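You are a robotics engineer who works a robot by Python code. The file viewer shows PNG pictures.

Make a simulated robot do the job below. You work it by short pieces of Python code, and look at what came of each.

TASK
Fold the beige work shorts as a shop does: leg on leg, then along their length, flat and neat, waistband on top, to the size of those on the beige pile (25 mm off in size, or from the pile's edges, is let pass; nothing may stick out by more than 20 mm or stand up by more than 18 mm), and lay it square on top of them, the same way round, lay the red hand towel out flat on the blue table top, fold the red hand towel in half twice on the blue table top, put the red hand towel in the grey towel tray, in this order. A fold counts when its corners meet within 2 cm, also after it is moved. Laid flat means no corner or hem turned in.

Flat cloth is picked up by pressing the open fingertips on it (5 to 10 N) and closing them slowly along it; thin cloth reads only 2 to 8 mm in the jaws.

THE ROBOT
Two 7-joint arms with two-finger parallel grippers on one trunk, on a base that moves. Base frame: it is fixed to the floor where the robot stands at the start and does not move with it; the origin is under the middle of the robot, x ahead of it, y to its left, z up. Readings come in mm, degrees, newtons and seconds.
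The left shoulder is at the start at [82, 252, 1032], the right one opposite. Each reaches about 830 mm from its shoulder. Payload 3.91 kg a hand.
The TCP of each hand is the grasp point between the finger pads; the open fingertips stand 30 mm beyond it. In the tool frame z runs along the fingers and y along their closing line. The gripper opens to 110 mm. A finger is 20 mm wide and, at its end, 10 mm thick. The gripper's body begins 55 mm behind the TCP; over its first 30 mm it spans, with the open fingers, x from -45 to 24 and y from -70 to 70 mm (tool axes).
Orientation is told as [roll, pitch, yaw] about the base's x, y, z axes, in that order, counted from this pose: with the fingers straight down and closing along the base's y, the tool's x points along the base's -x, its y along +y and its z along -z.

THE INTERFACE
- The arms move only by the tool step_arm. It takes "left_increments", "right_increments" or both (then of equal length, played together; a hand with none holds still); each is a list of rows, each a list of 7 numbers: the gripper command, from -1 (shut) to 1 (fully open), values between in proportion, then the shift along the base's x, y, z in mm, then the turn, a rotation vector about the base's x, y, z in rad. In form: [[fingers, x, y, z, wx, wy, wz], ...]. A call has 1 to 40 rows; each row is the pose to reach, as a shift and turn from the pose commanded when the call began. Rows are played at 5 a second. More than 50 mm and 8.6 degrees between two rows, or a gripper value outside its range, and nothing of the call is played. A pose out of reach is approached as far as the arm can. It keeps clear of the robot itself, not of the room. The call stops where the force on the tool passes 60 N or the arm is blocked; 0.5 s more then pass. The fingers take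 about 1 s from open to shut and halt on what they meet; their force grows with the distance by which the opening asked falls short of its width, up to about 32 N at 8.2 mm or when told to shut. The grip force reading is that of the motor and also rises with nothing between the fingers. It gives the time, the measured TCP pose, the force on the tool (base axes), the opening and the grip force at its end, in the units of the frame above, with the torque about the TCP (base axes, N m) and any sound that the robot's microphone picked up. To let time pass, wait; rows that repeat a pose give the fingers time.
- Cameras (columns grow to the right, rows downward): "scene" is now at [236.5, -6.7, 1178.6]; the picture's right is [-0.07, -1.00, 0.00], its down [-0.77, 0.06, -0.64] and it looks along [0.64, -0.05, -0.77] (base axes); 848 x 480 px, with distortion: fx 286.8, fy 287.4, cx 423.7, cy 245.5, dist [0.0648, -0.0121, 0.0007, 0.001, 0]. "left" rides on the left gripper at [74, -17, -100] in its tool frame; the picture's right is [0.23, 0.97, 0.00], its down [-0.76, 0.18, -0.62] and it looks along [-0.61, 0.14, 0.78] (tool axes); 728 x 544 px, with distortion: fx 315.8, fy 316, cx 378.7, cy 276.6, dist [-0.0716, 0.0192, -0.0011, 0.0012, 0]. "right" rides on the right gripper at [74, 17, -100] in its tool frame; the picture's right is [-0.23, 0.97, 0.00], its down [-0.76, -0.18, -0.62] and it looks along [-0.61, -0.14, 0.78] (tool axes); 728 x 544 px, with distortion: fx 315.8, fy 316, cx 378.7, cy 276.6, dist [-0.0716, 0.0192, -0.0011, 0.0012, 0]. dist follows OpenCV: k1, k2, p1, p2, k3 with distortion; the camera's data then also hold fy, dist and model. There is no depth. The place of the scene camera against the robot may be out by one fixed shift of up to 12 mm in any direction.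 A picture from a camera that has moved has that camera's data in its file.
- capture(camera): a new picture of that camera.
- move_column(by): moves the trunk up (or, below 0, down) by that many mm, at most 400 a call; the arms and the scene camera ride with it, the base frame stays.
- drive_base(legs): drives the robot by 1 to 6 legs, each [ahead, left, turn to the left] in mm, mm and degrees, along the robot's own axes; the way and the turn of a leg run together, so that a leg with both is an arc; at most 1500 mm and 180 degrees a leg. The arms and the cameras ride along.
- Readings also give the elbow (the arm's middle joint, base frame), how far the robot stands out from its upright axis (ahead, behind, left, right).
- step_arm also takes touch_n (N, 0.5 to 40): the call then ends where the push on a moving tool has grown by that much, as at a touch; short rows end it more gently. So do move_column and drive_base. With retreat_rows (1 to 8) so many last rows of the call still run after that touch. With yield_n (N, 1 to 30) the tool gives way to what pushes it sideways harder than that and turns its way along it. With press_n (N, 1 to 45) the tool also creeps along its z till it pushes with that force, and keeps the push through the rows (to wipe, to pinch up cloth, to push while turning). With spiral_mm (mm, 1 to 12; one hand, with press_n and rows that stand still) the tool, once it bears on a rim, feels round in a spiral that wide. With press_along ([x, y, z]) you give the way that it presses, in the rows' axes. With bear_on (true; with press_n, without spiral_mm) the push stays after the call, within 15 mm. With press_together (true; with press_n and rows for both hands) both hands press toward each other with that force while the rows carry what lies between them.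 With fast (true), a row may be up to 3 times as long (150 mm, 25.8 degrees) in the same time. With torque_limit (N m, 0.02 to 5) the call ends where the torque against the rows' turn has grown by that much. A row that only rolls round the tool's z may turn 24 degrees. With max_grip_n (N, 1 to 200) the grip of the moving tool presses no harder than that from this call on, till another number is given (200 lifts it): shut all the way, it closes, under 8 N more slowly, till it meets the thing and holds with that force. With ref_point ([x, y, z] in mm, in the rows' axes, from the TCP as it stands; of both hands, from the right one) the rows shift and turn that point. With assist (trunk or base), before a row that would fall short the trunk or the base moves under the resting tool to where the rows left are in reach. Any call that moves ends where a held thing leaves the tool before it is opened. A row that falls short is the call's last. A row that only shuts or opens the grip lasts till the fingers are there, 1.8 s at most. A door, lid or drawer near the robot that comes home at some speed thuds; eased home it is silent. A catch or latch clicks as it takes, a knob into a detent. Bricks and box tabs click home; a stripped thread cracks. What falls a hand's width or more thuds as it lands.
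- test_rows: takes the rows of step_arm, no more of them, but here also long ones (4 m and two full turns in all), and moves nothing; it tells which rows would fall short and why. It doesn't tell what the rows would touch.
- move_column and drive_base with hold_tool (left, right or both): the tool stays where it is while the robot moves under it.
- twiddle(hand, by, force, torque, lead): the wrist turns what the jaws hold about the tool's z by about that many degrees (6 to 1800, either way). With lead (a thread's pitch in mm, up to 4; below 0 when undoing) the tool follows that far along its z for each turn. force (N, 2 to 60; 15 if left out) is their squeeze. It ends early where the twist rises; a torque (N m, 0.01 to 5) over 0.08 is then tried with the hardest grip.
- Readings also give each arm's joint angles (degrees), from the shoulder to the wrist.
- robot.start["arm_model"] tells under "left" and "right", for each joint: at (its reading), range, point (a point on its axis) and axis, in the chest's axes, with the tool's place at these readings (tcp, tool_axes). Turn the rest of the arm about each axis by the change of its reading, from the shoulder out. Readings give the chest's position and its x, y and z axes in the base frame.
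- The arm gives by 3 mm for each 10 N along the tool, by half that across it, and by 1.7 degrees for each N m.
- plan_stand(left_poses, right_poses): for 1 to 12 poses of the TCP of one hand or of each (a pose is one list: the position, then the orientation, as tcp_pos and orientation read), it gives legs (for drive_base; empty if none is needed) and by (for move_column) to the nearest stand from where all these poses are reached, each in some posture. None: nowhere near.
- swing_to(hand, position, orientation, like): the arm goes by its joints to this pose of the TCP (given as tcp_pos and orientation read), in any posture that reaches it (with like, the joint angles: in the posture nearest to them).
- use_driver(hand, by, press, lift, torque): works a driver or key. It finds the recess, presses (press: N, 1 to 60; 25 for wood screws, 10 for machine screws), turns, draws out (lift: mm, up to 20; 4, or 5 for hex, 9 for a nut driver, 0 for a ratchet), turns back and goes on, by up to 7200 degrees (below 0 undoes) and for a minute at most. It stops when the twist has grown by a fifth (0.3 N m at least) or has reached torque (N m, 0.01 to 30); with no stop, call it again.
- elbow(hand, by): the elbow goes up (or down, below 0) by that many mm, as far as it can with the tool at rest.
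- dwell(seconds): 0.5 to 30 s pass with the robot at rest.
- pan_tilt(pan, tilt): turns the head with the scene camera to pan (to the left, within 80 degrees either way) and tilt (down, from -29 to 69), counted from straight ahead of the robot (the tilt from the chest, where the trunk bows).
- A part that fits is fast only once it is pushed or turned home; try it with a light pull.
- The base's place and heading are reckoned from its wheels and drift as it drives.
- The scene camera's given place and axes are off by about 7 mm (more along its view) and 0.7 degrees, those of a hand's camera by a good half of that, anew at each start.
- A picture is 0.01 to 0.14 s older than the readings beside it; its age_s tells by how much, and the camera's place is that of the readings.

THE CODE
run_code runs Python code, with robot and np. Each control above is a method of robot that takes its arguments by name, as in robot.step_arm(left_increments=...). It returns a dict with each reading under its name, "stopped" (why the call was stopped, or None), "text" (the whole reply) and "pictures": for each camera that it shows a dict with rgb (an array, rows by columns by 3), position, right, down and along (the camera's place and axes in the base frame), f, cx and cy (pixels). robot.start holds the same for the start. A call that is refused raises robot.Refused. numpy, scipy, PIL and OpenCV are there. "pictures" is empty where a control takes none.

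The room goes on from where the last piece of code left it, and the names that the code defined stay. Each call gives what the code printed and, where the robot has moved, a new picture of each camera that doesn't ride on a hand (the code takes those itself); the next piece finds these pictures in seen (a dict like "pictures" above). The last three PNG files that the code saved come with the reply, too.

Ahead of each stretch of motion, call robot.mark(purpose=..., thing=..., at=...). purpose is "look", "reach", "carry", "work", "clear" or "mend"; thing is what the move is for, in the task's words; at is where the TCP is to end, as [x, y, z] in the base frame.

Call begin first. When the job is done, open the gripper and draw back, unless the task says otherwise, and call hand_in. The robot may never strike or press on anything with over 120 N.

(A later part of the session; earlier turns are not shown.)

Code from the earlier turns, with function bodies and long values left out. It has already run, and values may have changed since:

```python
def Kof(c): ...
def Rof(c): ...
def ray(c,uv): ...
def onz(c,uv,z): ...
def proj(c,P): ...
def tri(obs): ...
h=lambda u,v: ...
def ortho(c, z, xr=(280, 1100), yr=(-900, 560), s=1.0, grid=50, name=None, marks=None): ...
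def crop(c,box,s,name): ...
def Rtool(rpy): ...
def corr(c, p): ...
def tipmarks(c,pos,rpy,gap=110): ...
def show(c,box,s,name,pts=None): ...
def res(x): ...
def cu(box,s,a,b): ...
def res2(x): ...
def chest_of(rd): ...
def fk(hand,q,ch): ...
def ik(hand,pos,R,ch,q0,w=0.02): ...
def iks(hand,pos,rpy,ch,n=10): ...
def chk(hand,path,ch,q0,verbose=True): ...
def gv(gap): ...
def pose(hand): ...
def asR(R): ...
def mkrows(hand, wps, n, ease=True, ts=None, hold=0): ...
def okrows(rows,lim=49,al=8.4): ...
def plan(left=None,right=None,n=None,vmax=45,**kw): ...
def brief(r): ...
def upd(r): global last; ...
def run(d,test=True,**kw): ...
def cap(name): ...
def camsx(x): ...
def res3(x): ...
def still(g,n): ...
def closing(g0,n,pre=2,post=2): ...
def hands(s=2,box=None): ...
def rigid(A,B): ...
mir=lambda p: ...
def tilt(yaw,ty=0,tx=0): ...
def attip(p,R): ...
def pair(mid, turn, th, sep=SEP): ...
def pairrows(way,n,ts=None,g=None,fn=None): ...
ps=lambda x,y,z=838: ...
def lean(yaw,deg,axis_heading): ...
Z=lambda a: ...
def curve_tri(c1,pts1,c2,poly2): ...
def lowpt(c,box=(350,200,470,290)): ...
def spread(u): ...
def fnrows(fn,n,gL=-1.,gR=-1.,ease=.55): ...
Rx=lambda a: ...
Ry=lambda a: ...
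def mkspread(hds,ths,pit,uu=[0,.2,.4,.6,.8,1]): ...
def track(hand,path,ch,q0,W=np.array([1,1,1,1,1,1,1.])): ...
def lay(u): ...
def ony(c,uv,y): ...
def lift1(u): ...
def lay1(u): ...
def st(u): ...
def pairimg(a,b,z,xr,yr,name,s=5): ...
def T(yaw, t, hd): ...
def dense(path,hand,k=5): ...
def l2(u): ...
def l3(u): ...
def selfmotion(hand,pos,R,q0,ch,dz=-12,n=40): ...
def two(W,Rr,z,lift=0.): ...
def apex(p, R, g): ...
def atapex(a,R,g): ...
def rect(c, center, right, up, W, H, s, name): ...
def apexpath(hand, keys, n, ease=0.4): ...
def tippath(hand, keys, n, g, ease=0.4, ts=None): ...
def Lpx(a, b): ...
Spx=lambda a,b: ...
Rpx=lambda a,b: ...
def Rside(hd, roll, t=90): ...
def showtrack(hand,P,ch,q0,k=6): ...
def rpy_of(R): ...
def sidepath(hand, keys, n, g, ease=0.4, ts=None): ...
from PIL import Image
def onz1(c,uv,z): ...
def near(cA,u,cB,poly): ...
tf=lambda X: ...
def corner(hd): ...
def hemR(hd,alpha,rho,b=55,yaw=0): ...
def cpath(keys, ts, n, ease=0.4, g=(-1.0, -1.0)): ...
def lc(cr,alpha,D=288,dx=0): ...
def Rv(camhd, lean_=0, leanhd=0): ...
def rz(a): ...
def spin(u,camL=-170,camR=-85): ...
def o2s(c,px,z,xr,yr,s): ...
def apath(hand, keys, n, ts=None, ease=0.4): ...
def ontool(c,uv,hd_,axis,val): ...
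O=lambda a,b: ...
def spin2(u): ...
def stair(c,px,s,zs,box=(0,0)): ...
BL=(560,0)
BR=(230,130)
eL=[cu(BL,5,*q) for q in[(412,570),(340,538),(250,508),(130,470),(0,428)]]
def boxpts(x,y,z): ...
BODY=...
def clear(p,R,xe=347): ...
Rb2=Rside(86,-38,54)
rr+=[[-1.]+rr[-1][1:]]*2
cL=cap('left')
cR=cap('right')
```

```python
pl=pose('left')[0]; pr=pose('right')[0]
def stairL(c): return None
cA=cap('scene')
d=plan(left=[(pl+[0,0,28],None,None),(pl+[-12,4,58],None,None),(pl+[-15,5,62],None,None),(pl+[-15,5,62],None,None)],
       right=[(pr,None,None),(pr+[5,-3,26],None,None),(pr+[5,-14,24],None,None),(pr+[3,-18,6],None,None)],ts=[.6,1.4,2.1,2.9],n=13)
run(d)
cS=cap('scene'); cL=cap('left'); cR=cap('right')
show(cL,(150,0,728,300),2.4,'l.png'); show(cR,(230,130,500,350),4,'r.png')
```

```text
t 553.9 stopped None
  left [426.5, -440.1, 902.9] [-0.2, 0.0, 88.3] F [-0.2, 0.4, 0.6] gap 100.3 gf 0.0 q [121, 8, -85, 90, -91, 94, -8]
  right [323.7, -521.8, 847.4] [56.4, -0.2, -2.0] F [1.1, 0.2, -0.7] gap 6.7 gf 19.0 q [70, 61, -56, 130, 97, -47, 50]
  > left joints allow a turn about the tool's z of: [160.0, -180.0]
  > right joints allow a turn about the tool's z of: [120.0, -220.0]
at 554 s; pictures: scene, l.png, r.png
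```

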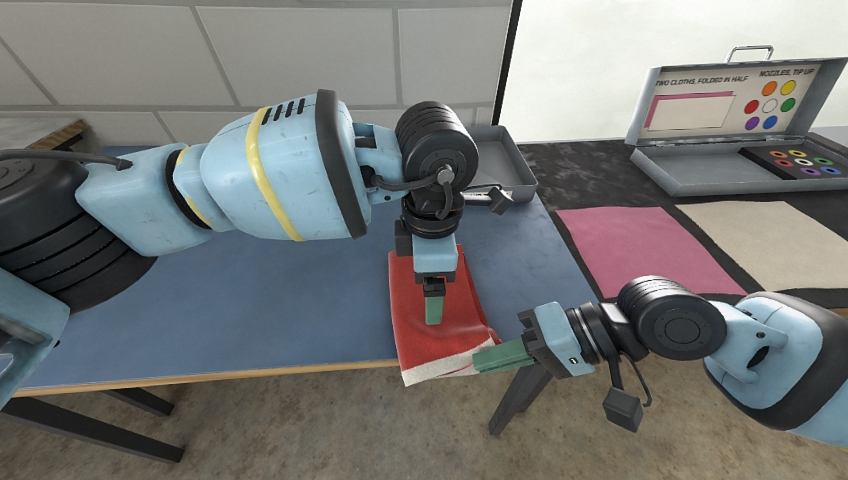

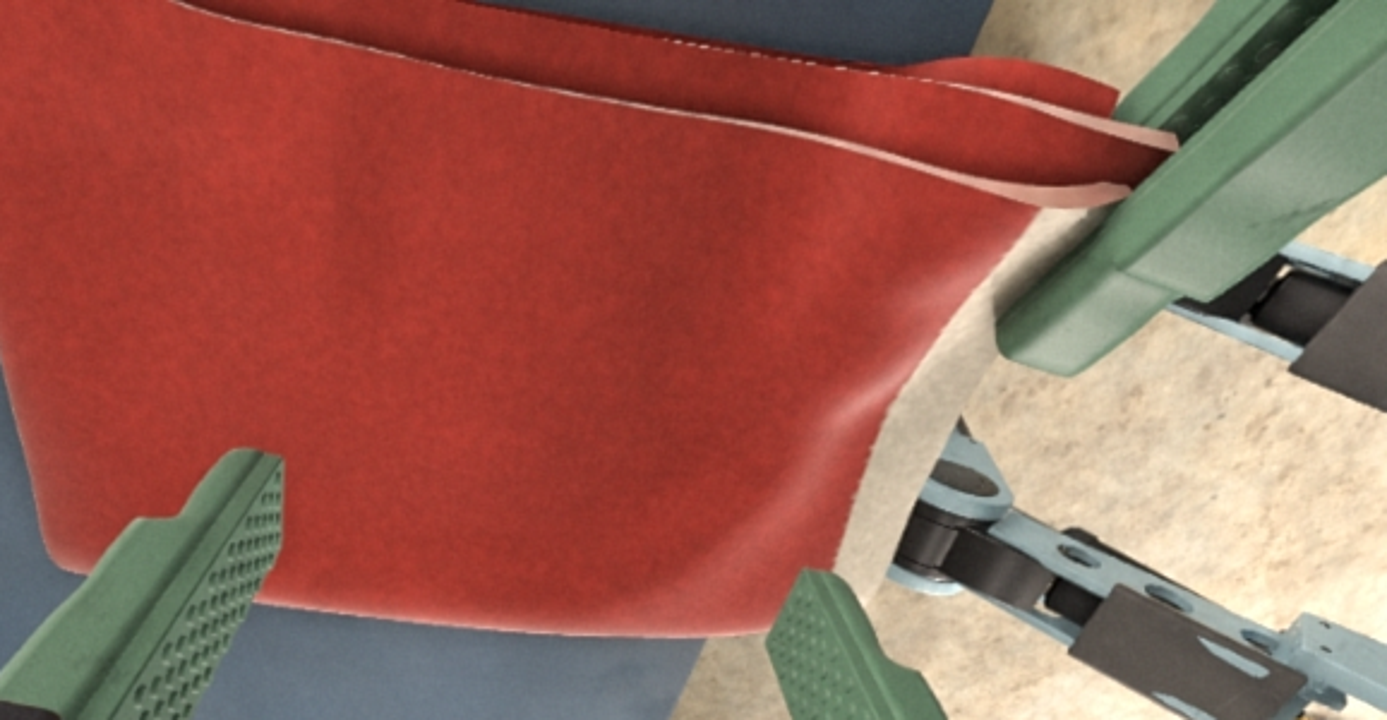

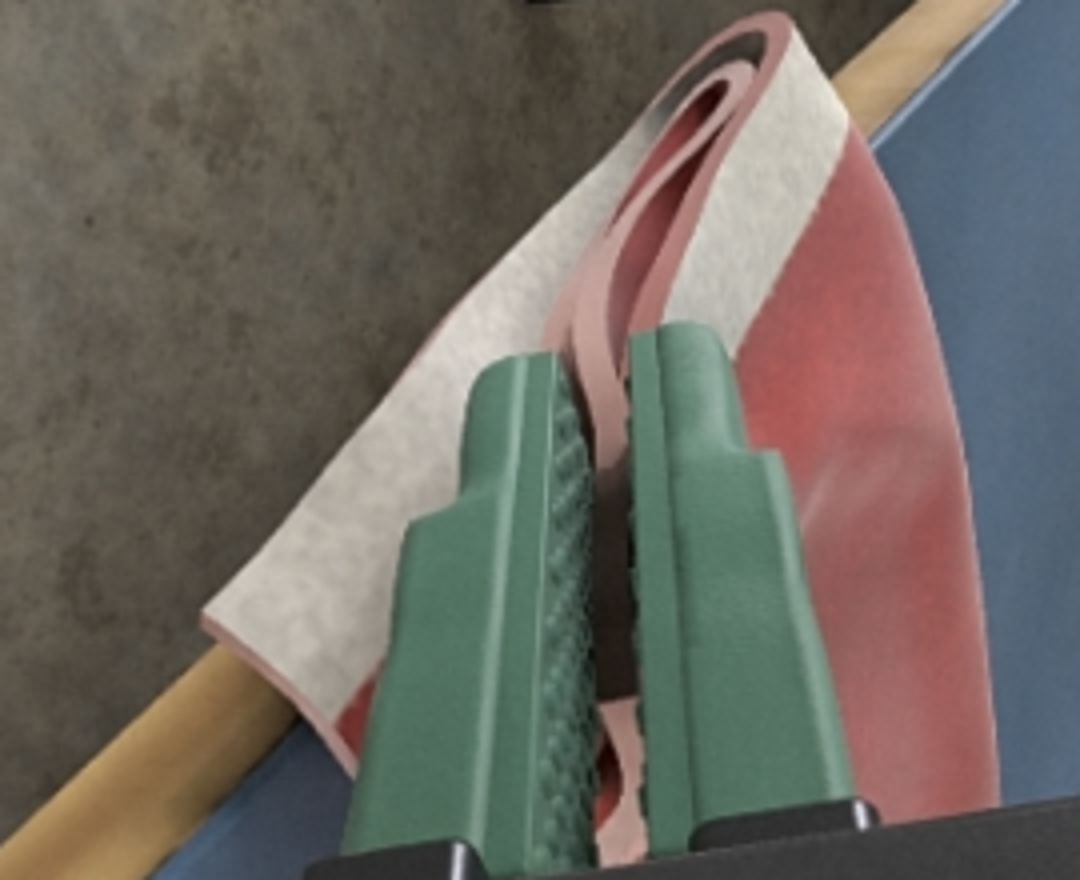

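```python
BR=(230,130); BL=(150,0)
o,d=ray(cR,cu(BR,4,205,612)); print('bw ray',[(o+d*(z-o[2])/d[2]).round().tolist() for z in(790,795,800)])
print('bw at edge',onz1(cR,cu(BR,4,335,735),806).round(),onz1(cR,cu(BR,4,358,778),808).round())
print('tw',[onz1(cL,cu(BL,2.4,*q),820).round().tolist() for q in[(175,2),(400,60),(600,100),(780,130)]])
print('tr',[onz1(cL,cu(BL,2.4,*q),813).round().tolist() for q in[(460,2),(600,28),(780,58),(900,70)]])
print('fold',[onz1(cL,cu(BL,2.4,*q),815).round().tolist() for q in[(55,568),(260,603),(500,630),(700,637)]])
ortho(cS,810,(280,620),(-600,-320),3,50,'s.png'); show(cL,(480,0,680,130),6,'l.png'); Image.fromarray(cR['rgb']).resize((1456,1088),Image.LANCZOS).save('r.png')
```

```text
bw ray [[335.0, -533.0, 790.0], [332.0, -535.0, 795.0], [328.0, -537.0, 800.0]]
bw at edge [ 350. -534.  806.] [ 356. -535.  808.]
tw [[514.0, -512.0, 820.0], [471.0, -511.0, 820.0], [432.0, -512.0, 820.0], [395.0, -515.0, 820.0]]
tr [[462.0, -522.0, 813.0], [434.0, -524.0, 813.0], [398.0, -526.0, 813.0], [374.0, -530.0, 813.0]]
fold [[563.0, -373.0, 815.0], [502.0, -373.0, 815.0], [430.0, -378.0, 815.0], [370.0, -388.0, 815.0]]
at 554 s; pictures: s.png, l.png, r.png
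```

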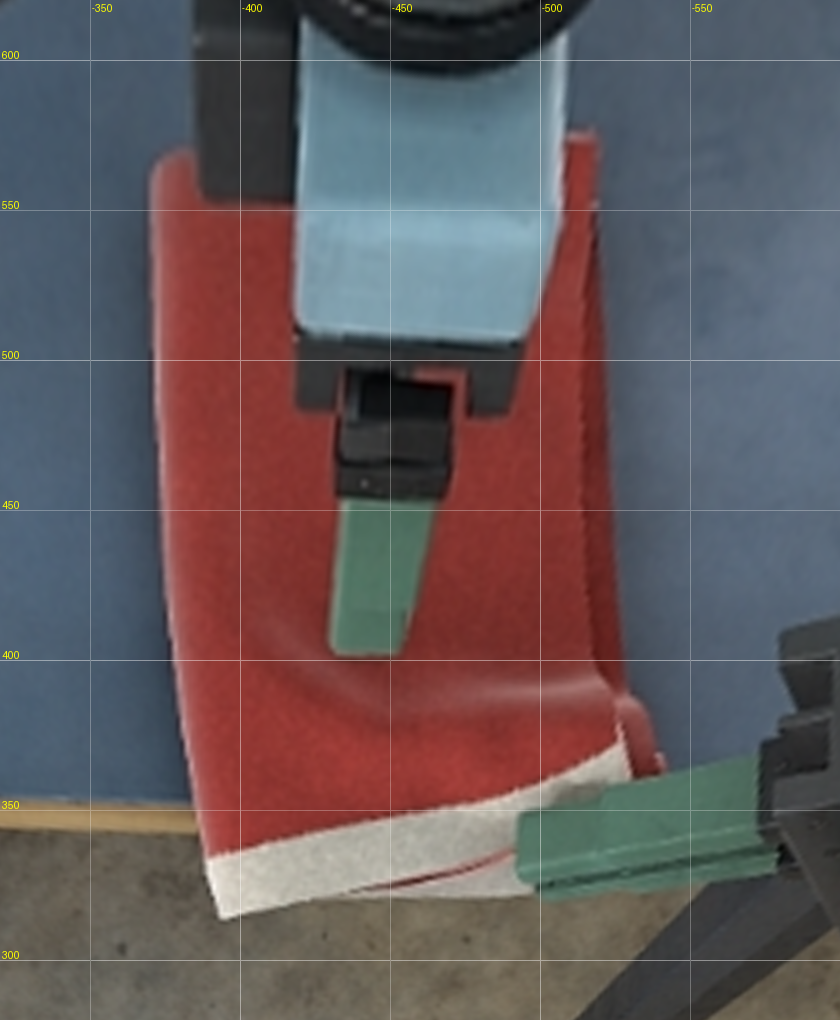

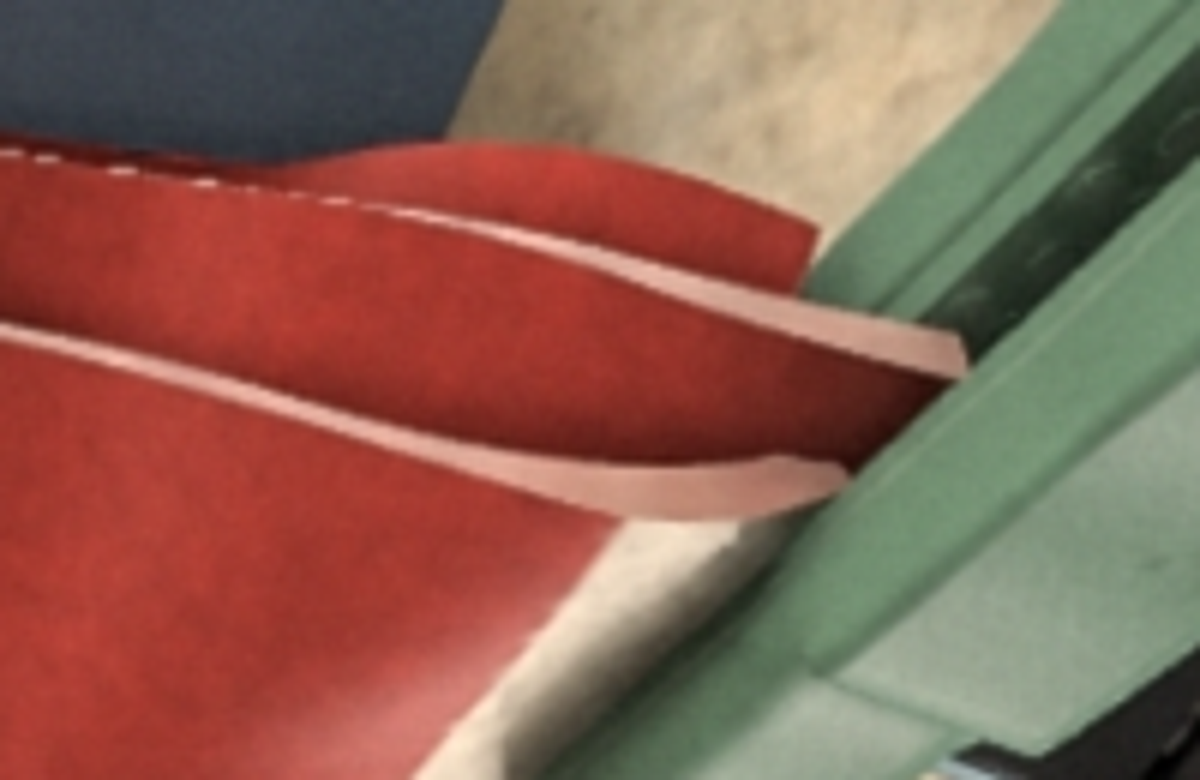

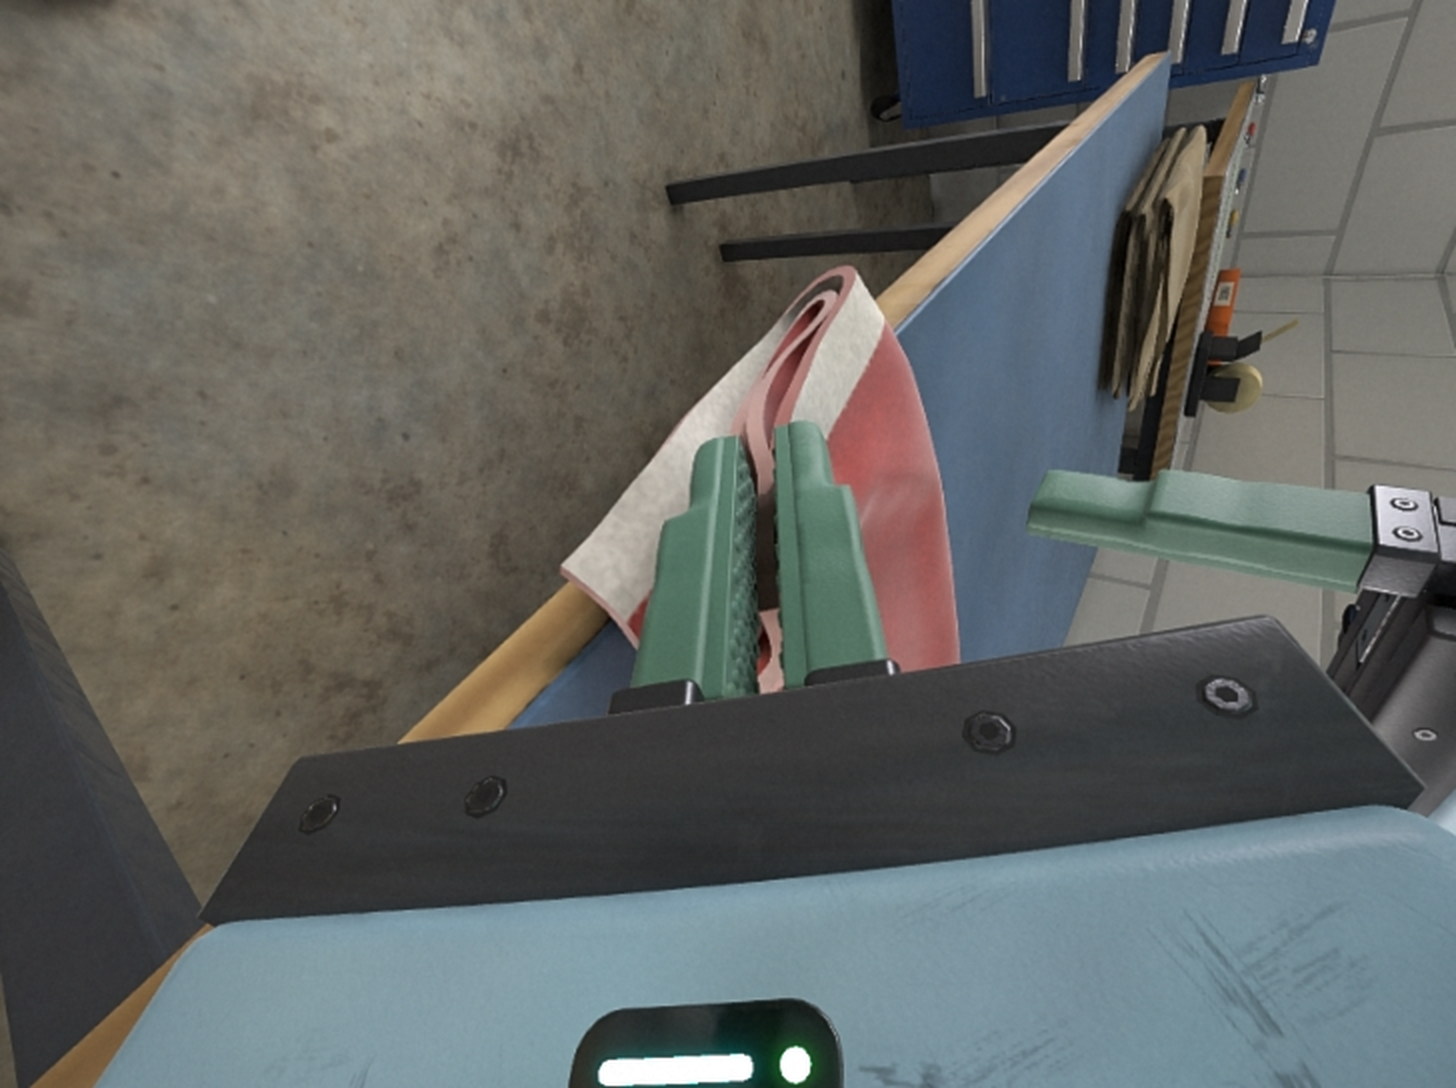

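```python
p,R=pose('right'); A=apex(p,R,6.7); print(A.round())
rr=apath('right',[(A+[0,0,-3],R,26),(A+[-4,-6,-16],Rside(88,-8,56),44),(A+[-9,-42,-14],Rside(88,-8,56),50)],8,ts=[.6,1.5,3])
run({'right_increments':rr})
cS=cap('scene'); cL=cap('left'); cR=cap('right')
show(cL,(440,0,680,180),5,'l.png'); show(cR,(250,130,470,330),5,'r.png')
```

```text
[ 325. -499.  828.]
t 555.9 stopped None
  left [426.4, -440.2, 902.9] [-0.2, 0.0, 88.3] F [-0.2, 0.5, 0.3] gap 100.3 gf 0.1 q [121, 8, -85, 90, -91, 94, -8]
  right [311.1, -551.3, 851.7] [55.8, -6.7, 2.4] F [1.0, 0.1, -0.8] gap 49.7 gf 0.1 q [67, 67, -52, 132, 103, -46, 37]
  > right joints allow a turn about the tool's z of: [140.0, -210.0]
at 556 s; pictures: scene, l.png, r.png
```

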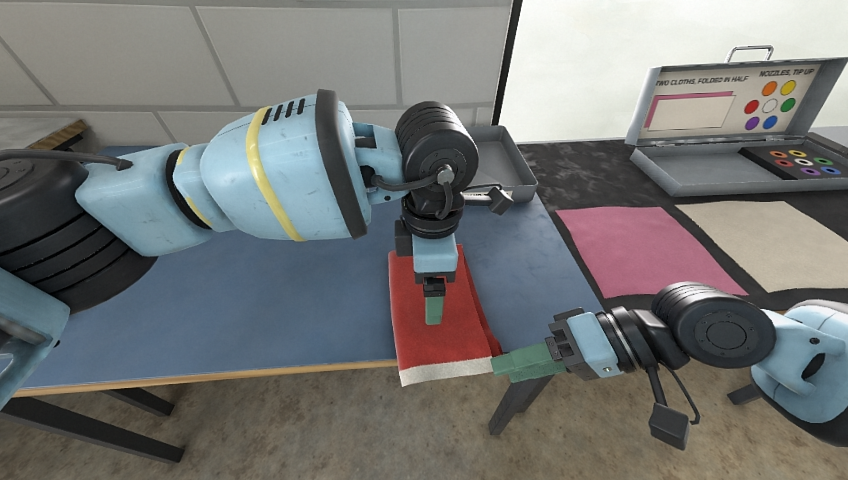

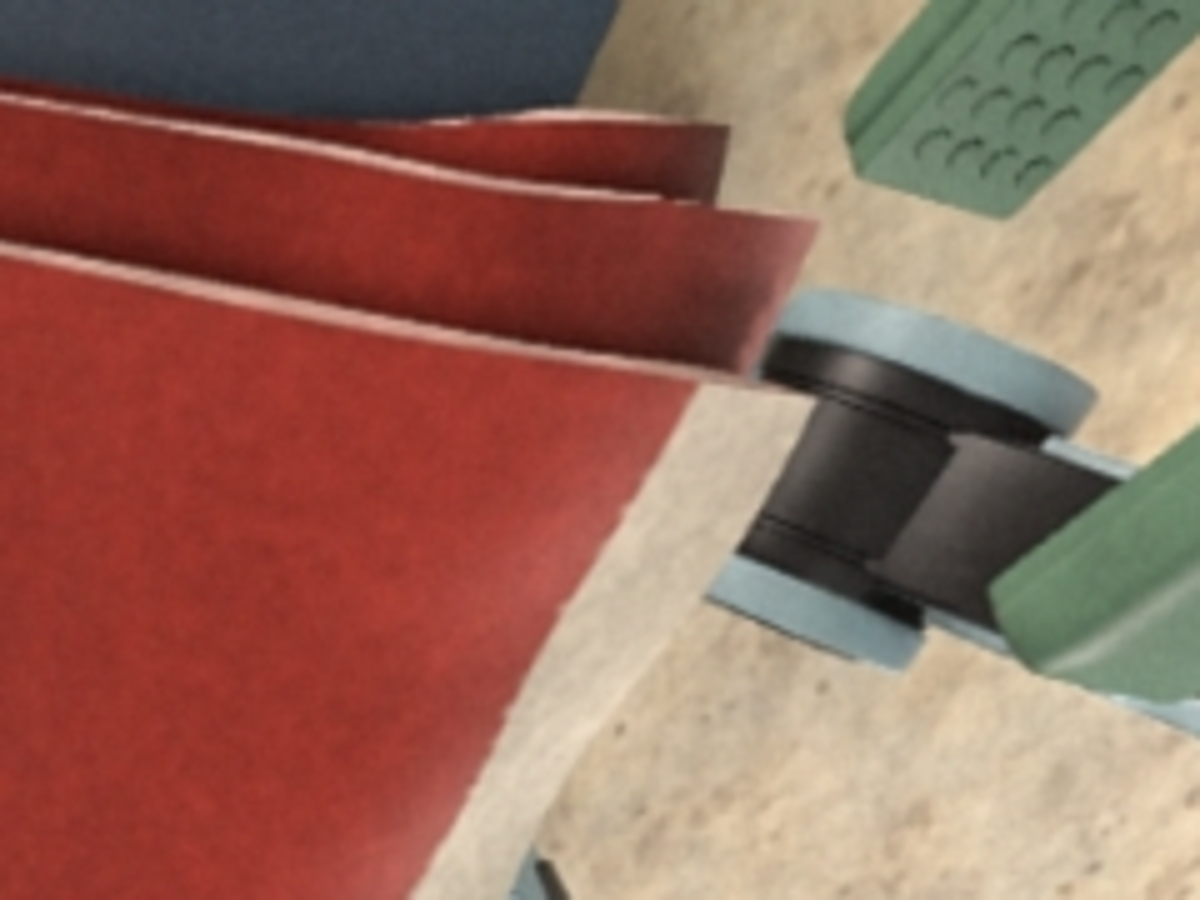

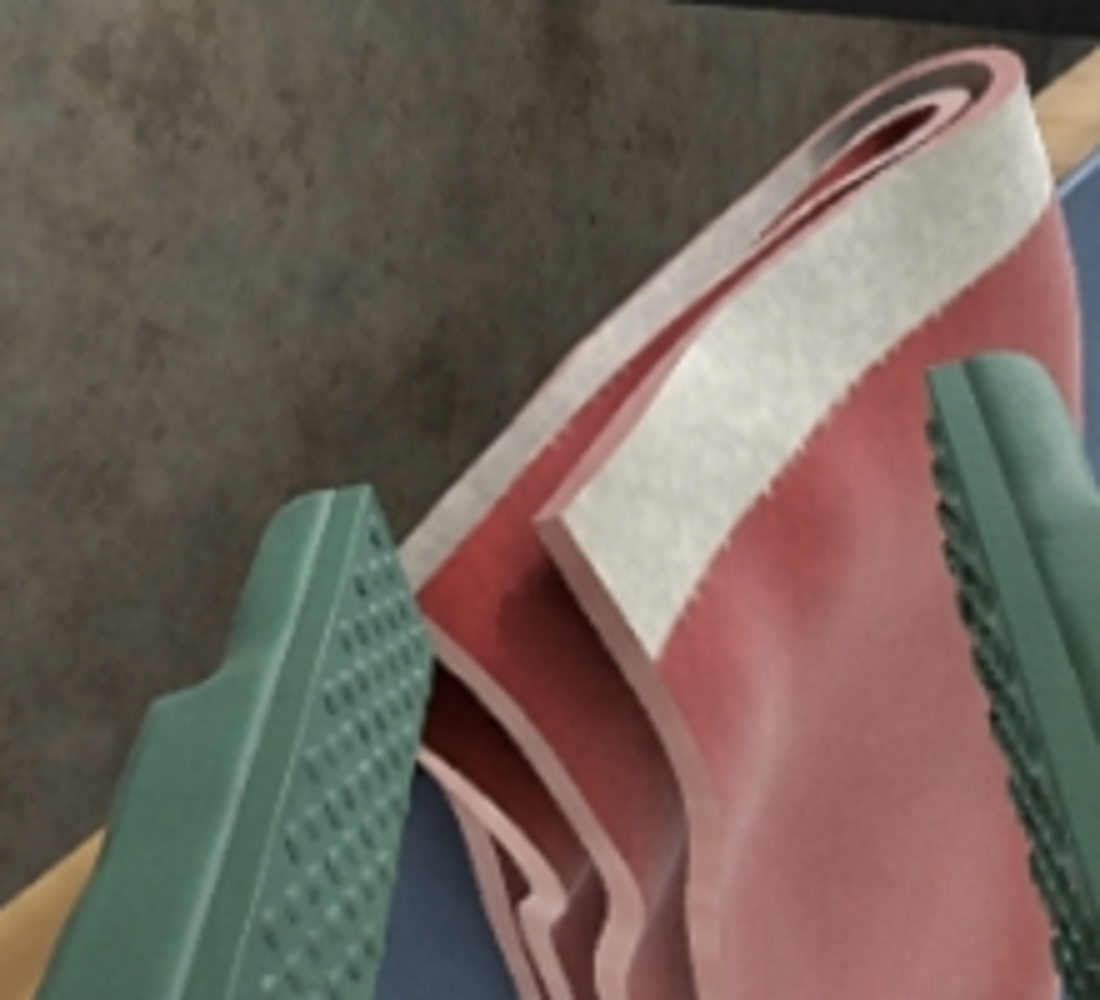

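```python
BL=(440,0); BR=(250,130)
p,R=pose('right'); A=apex(p,R,49.7); print('told',(A+R[:,0]*10).round(1),(A-R[:,0]*10).round(1))
for nm,a,b in [('apex near',(1010,217),(370,487)),('apex far',(858,175),(432,640)),('tw',(815,398),(560,512)),('tw stripe',(700,385),(657,660)),('tr',(818,222),(418,600))]:
    X,e=tri([(cL,cu(BL,5,*a)),(cR,cu(BR,5,*b))]); print(nm,X.round(1),e)
for nm,el,er in[('tw',[(815,398),(700,382),(500,348),(250,300),(0,256)],[(657,660),(705,770),(722,860),(720,980)]),
                ('tr',[(818,222),(680,203),(500,190),(300,152),(0,104)],[(470,665),(550,760),(615,860),(640,920),(625,985)]),
                ('br',[(730,127),(600,120),(520,122),(400,126),(250,112),(0,82)],[(430,750),(490,805),(545,870),(562,910),(555,980)])]:
    for q in er:
        X,e=near(cR,cu(BR,5,*q),cL,[cu(BL,5,*w) for w in el]); print(nm,X.round(),e)
print('bw edge',[onz1(cR,cu(BR,5,*q),808).round().tolist() for q in[(452,790),(490,880),(530,985)]])
```

```text
told [ 305.1 -540.7  813.4] [ 324.9 -539.9  815.7]
apex near [ 310.  -537.5  808.1] [1.0, 1.0]
apex far [ 328.6 -536.6  810.2] [1.3, 1.3]
tw [ 323.1 -518.3  814. ] [1.5, 1.5]
tw stripe [ 341.  -516.5  823.1] [1.3, 1.3]
tr [ 327.5 -532.8  805.4] [1.2, 1.2]
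tw [ 338. -518.  826.] 0.0
tw [ 354. -517.  829.] 0.1
tw [ 369. -515.  829.] 0.1
tw [ 395. -514.  826.] 0.1
tr [ 332. -533.  812.] 0.0
tr [ 344. -531.  820.] 0.0
tr [ 359. -529.  824.] 0.0
tr [ 371. -527.  825.] 0.0
tr [ 387. -526.  820.] 0.0
br [ 343. -538.  808.] 0.6
br [ 348. -537.  815.] 0.0
br [ 357. -535.  819.] 0.0
br [ 366. -533.  819.] 0.0
br [ 388. -529.  811.] 0.0
bw edge [[350.0, -536.0, 808.0], [366.0, -534.0, 808.0], [388.0, -531.0, 808.0]]
at 556 s; pictures: none, as the robot has not moved
```

```python
Rb3=Rside(82,-27,60)
keys=[((324,-529,832),Rb3,70),((326,-526.5,822),Rb3,70),((326,-526,808),Rb3,70),((326,-503,805),Rb3,70)]
for A_,R_,g in keys: print(clear(atapex(np.array(A_,float),R_,g),R_))
rr=apath('right',keys,13,ts=[1.2,1.8,2.6,3.8],ease=.2)
run({'right_increments':rr})
cS=cap('scene'); cL=cap('left'); cR=cap('right')
show(cL,(440,0,680,180),5,'l.png'); show(cR,(230,130,470,350),4.5,'r.png')
```

```text
46.8
37.0
24.2
21.3
t 559.2 stopped None
  left [426.4, -440.2, 903.0] [-0.2, 0.0, 88.3] F [-0.2, 0.5, 0.3] gap 100.3 gf 0.0 q [121, 8, -86, 90, -91, 94, -8]
  right [308.7, -511.0, 847.1] [56.6, -22.9, 6.4] F [0.7, 0.0, -0.9] gap 69.8 gf 0.0 q [66, 62, -56, 136, 87, -39, 33]
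  > right joints allow a turn about the tool's z of: [140.0, -200.0]
at 559 s; pictures: scene, l.png, r.png
```

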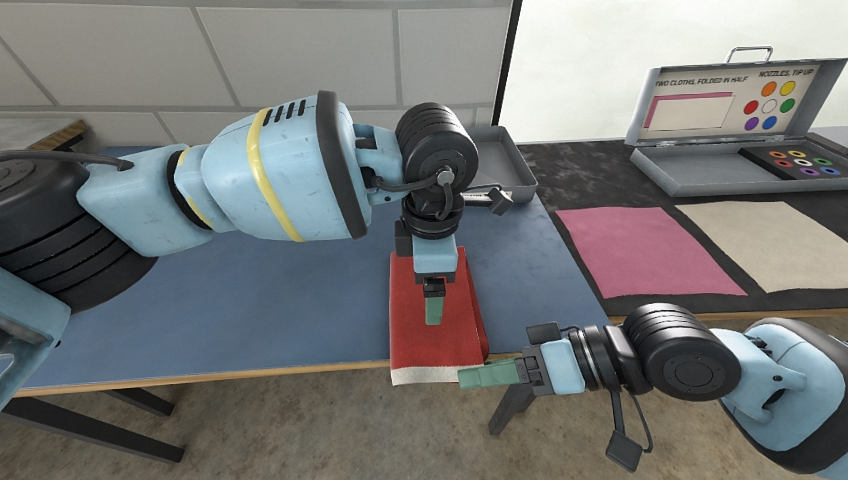

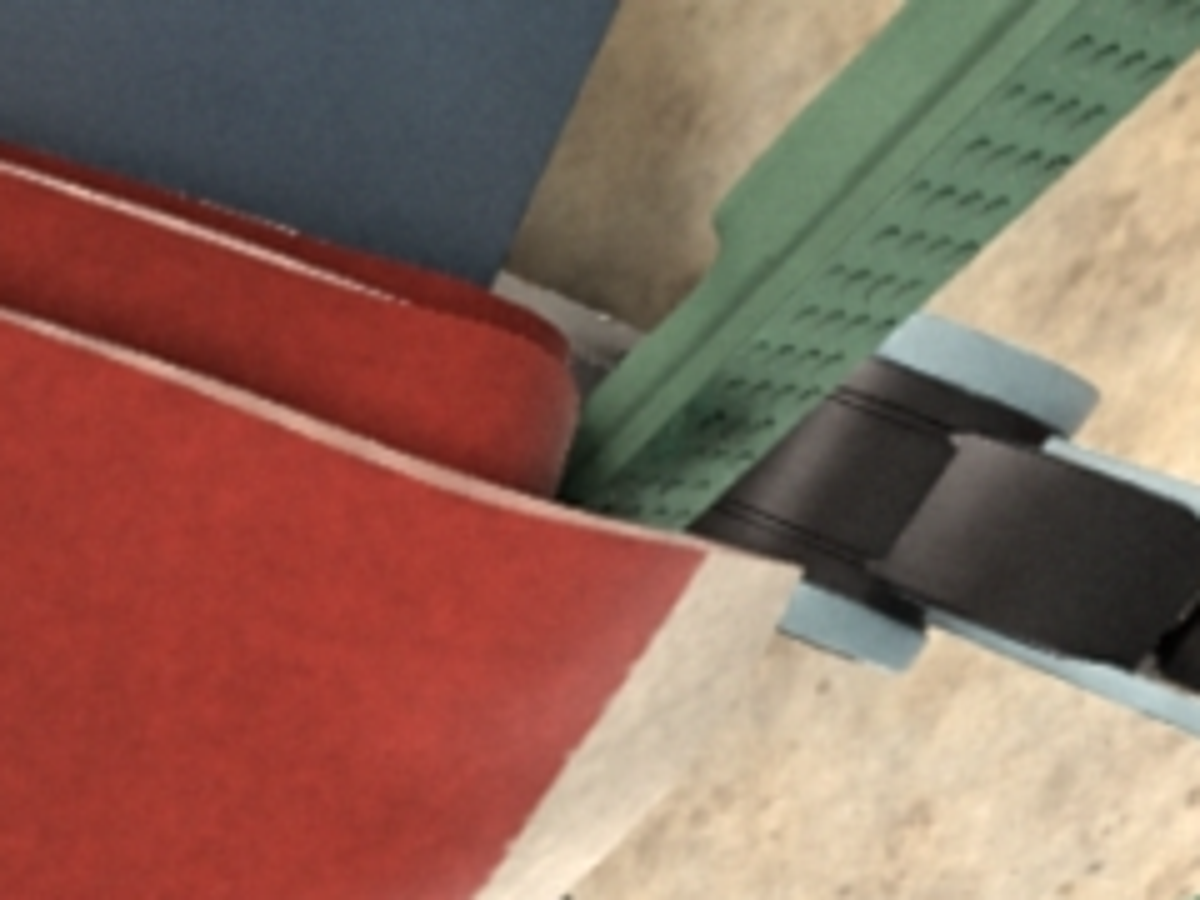

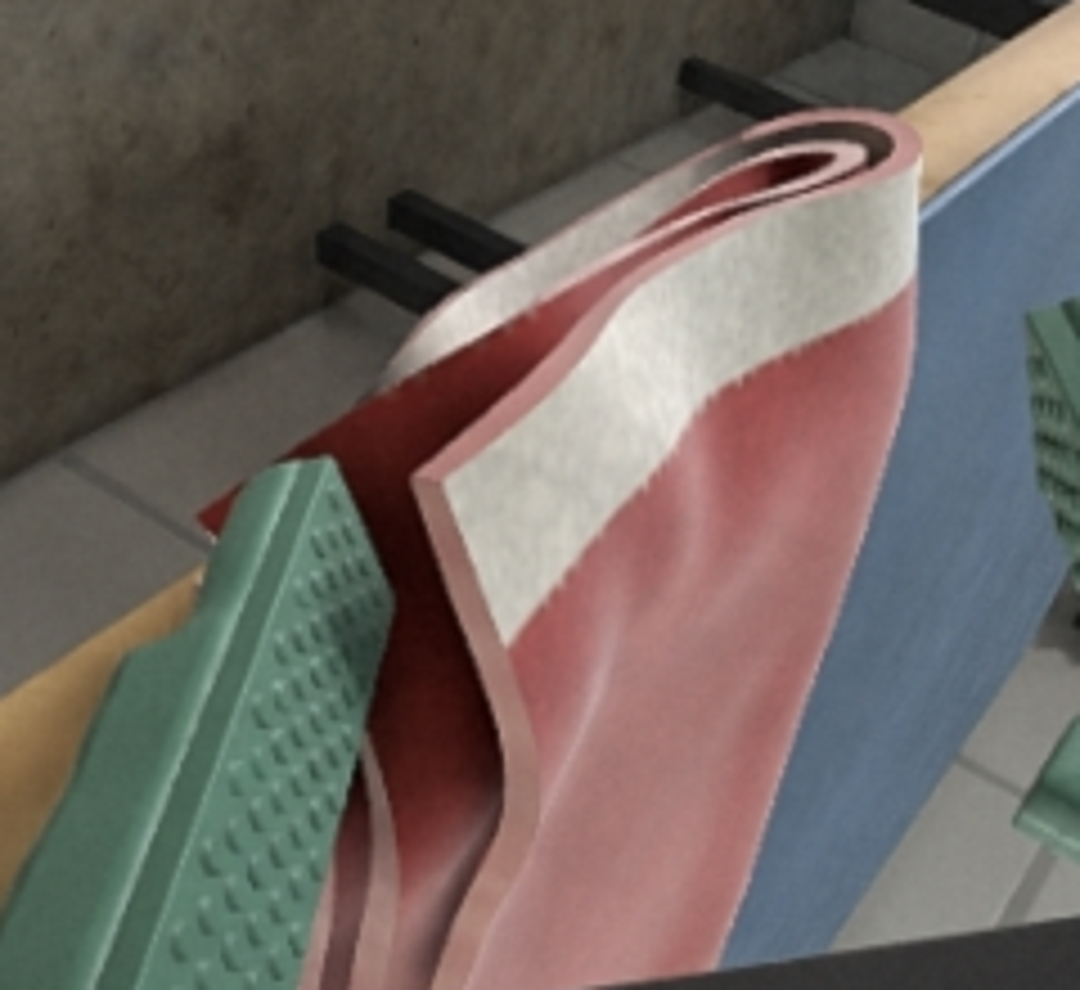

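```python
import inspect
cL=cap('left');cR=cap('right');cS=cap('scene')
show(cL,(0,0,728,544),1.6,'c1.png');show(cR,(0,0,728,544),1.6,'c2.png');show(cS,(250,150,700,480),2.6,'c3.png')
print(cL['position'],cR['position'],cS['position'])
```

```text
[ 440.9 -513.5 1001.3] [ 223.4 -592.6  878.7] [ 172.2 -406.6 1227.4]
at 559 s; pictures: c1.png, c2.png, c3.png
```

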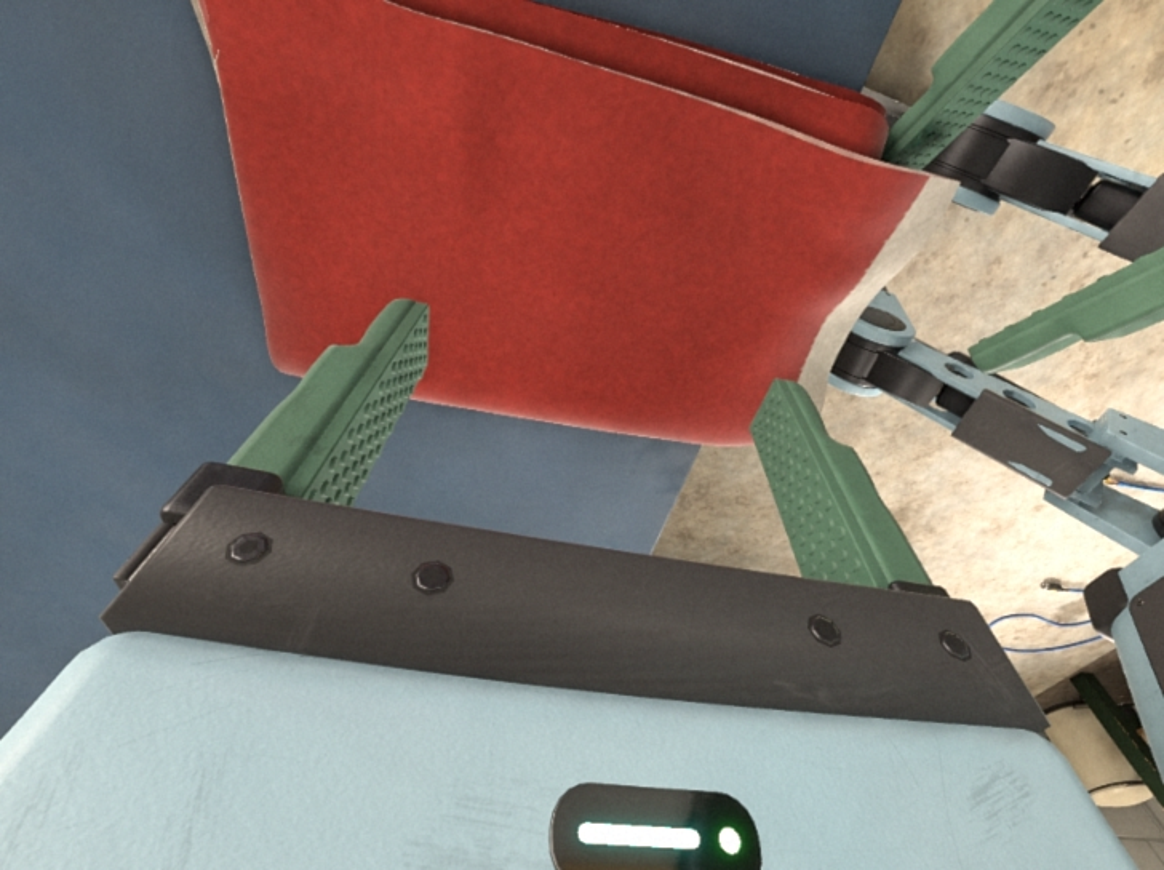

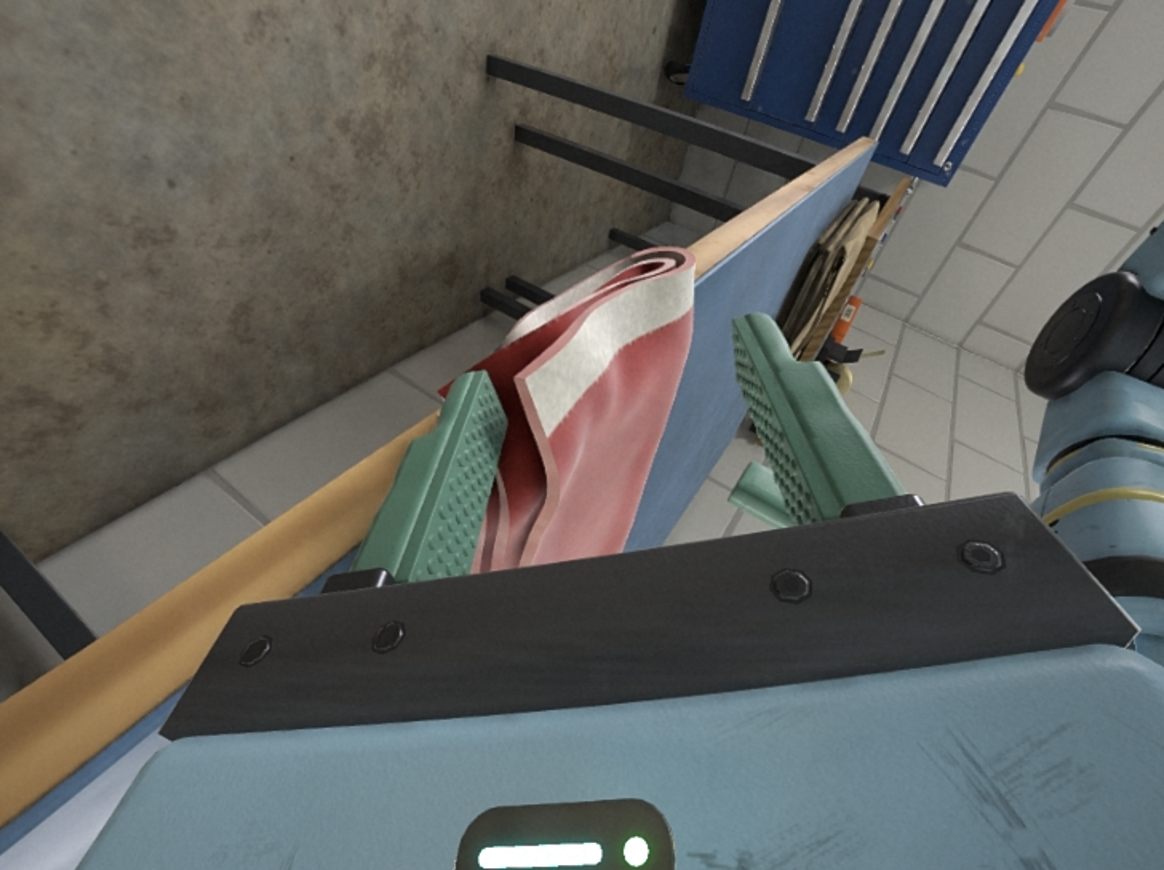

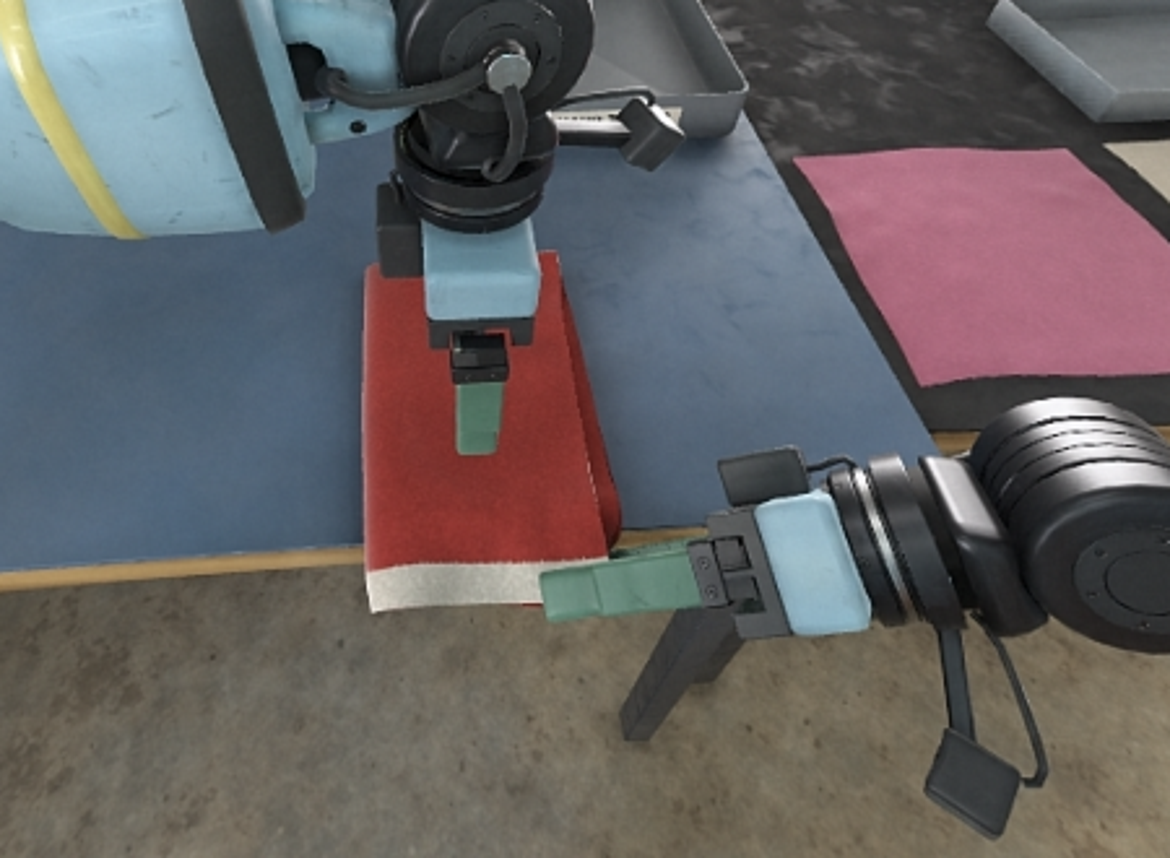

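```python
show(cL,(440,0,680,200),5,'c1.png');show(cR,(230,130,500,380),4.5,'c2.png')
Pc,e=tri([(cL,cu((440,0),5,803,567)),(cR,cu((230,130),4.5,440,480))]);print(Pc,e)
p,R=pose('right');print(R.round(3));a=apex(p,R,69.8);print(a)
print('corner in tool',R.T@(Pc+[-4.4,-3.3,5.4]-p))
print('on ray',[ontool(cR,cu((230,130),4.5,440,480),'right',2,z) for z in (15,20,25,30,35)])
ortho(cL,818,(290,620),(-560,-330),3.2,20,'c3.png');
```

```text
[ 314.3 -503.8  813.3] [1.2, 1.2]
[[-0.9 -0.4  0.1]
 [-0.1  0.5  0.9]
 [-0.4  0.8 -0.5]]
[ 325.7 -503.2  805. ]
corner in tool [  9.6 -20.3  17.9]
on ray [array([ 12.8, -20.4,  15. ]), array([ 10.1, -22. ,  20. ]), array([  7.3, -23.6,  25. ]), array([  4.5, -25.2,  30. ]), array([  1.8, -26.8,  35. ])]
at 559 s; pictures: c1.png, c2.png, c3.png
```

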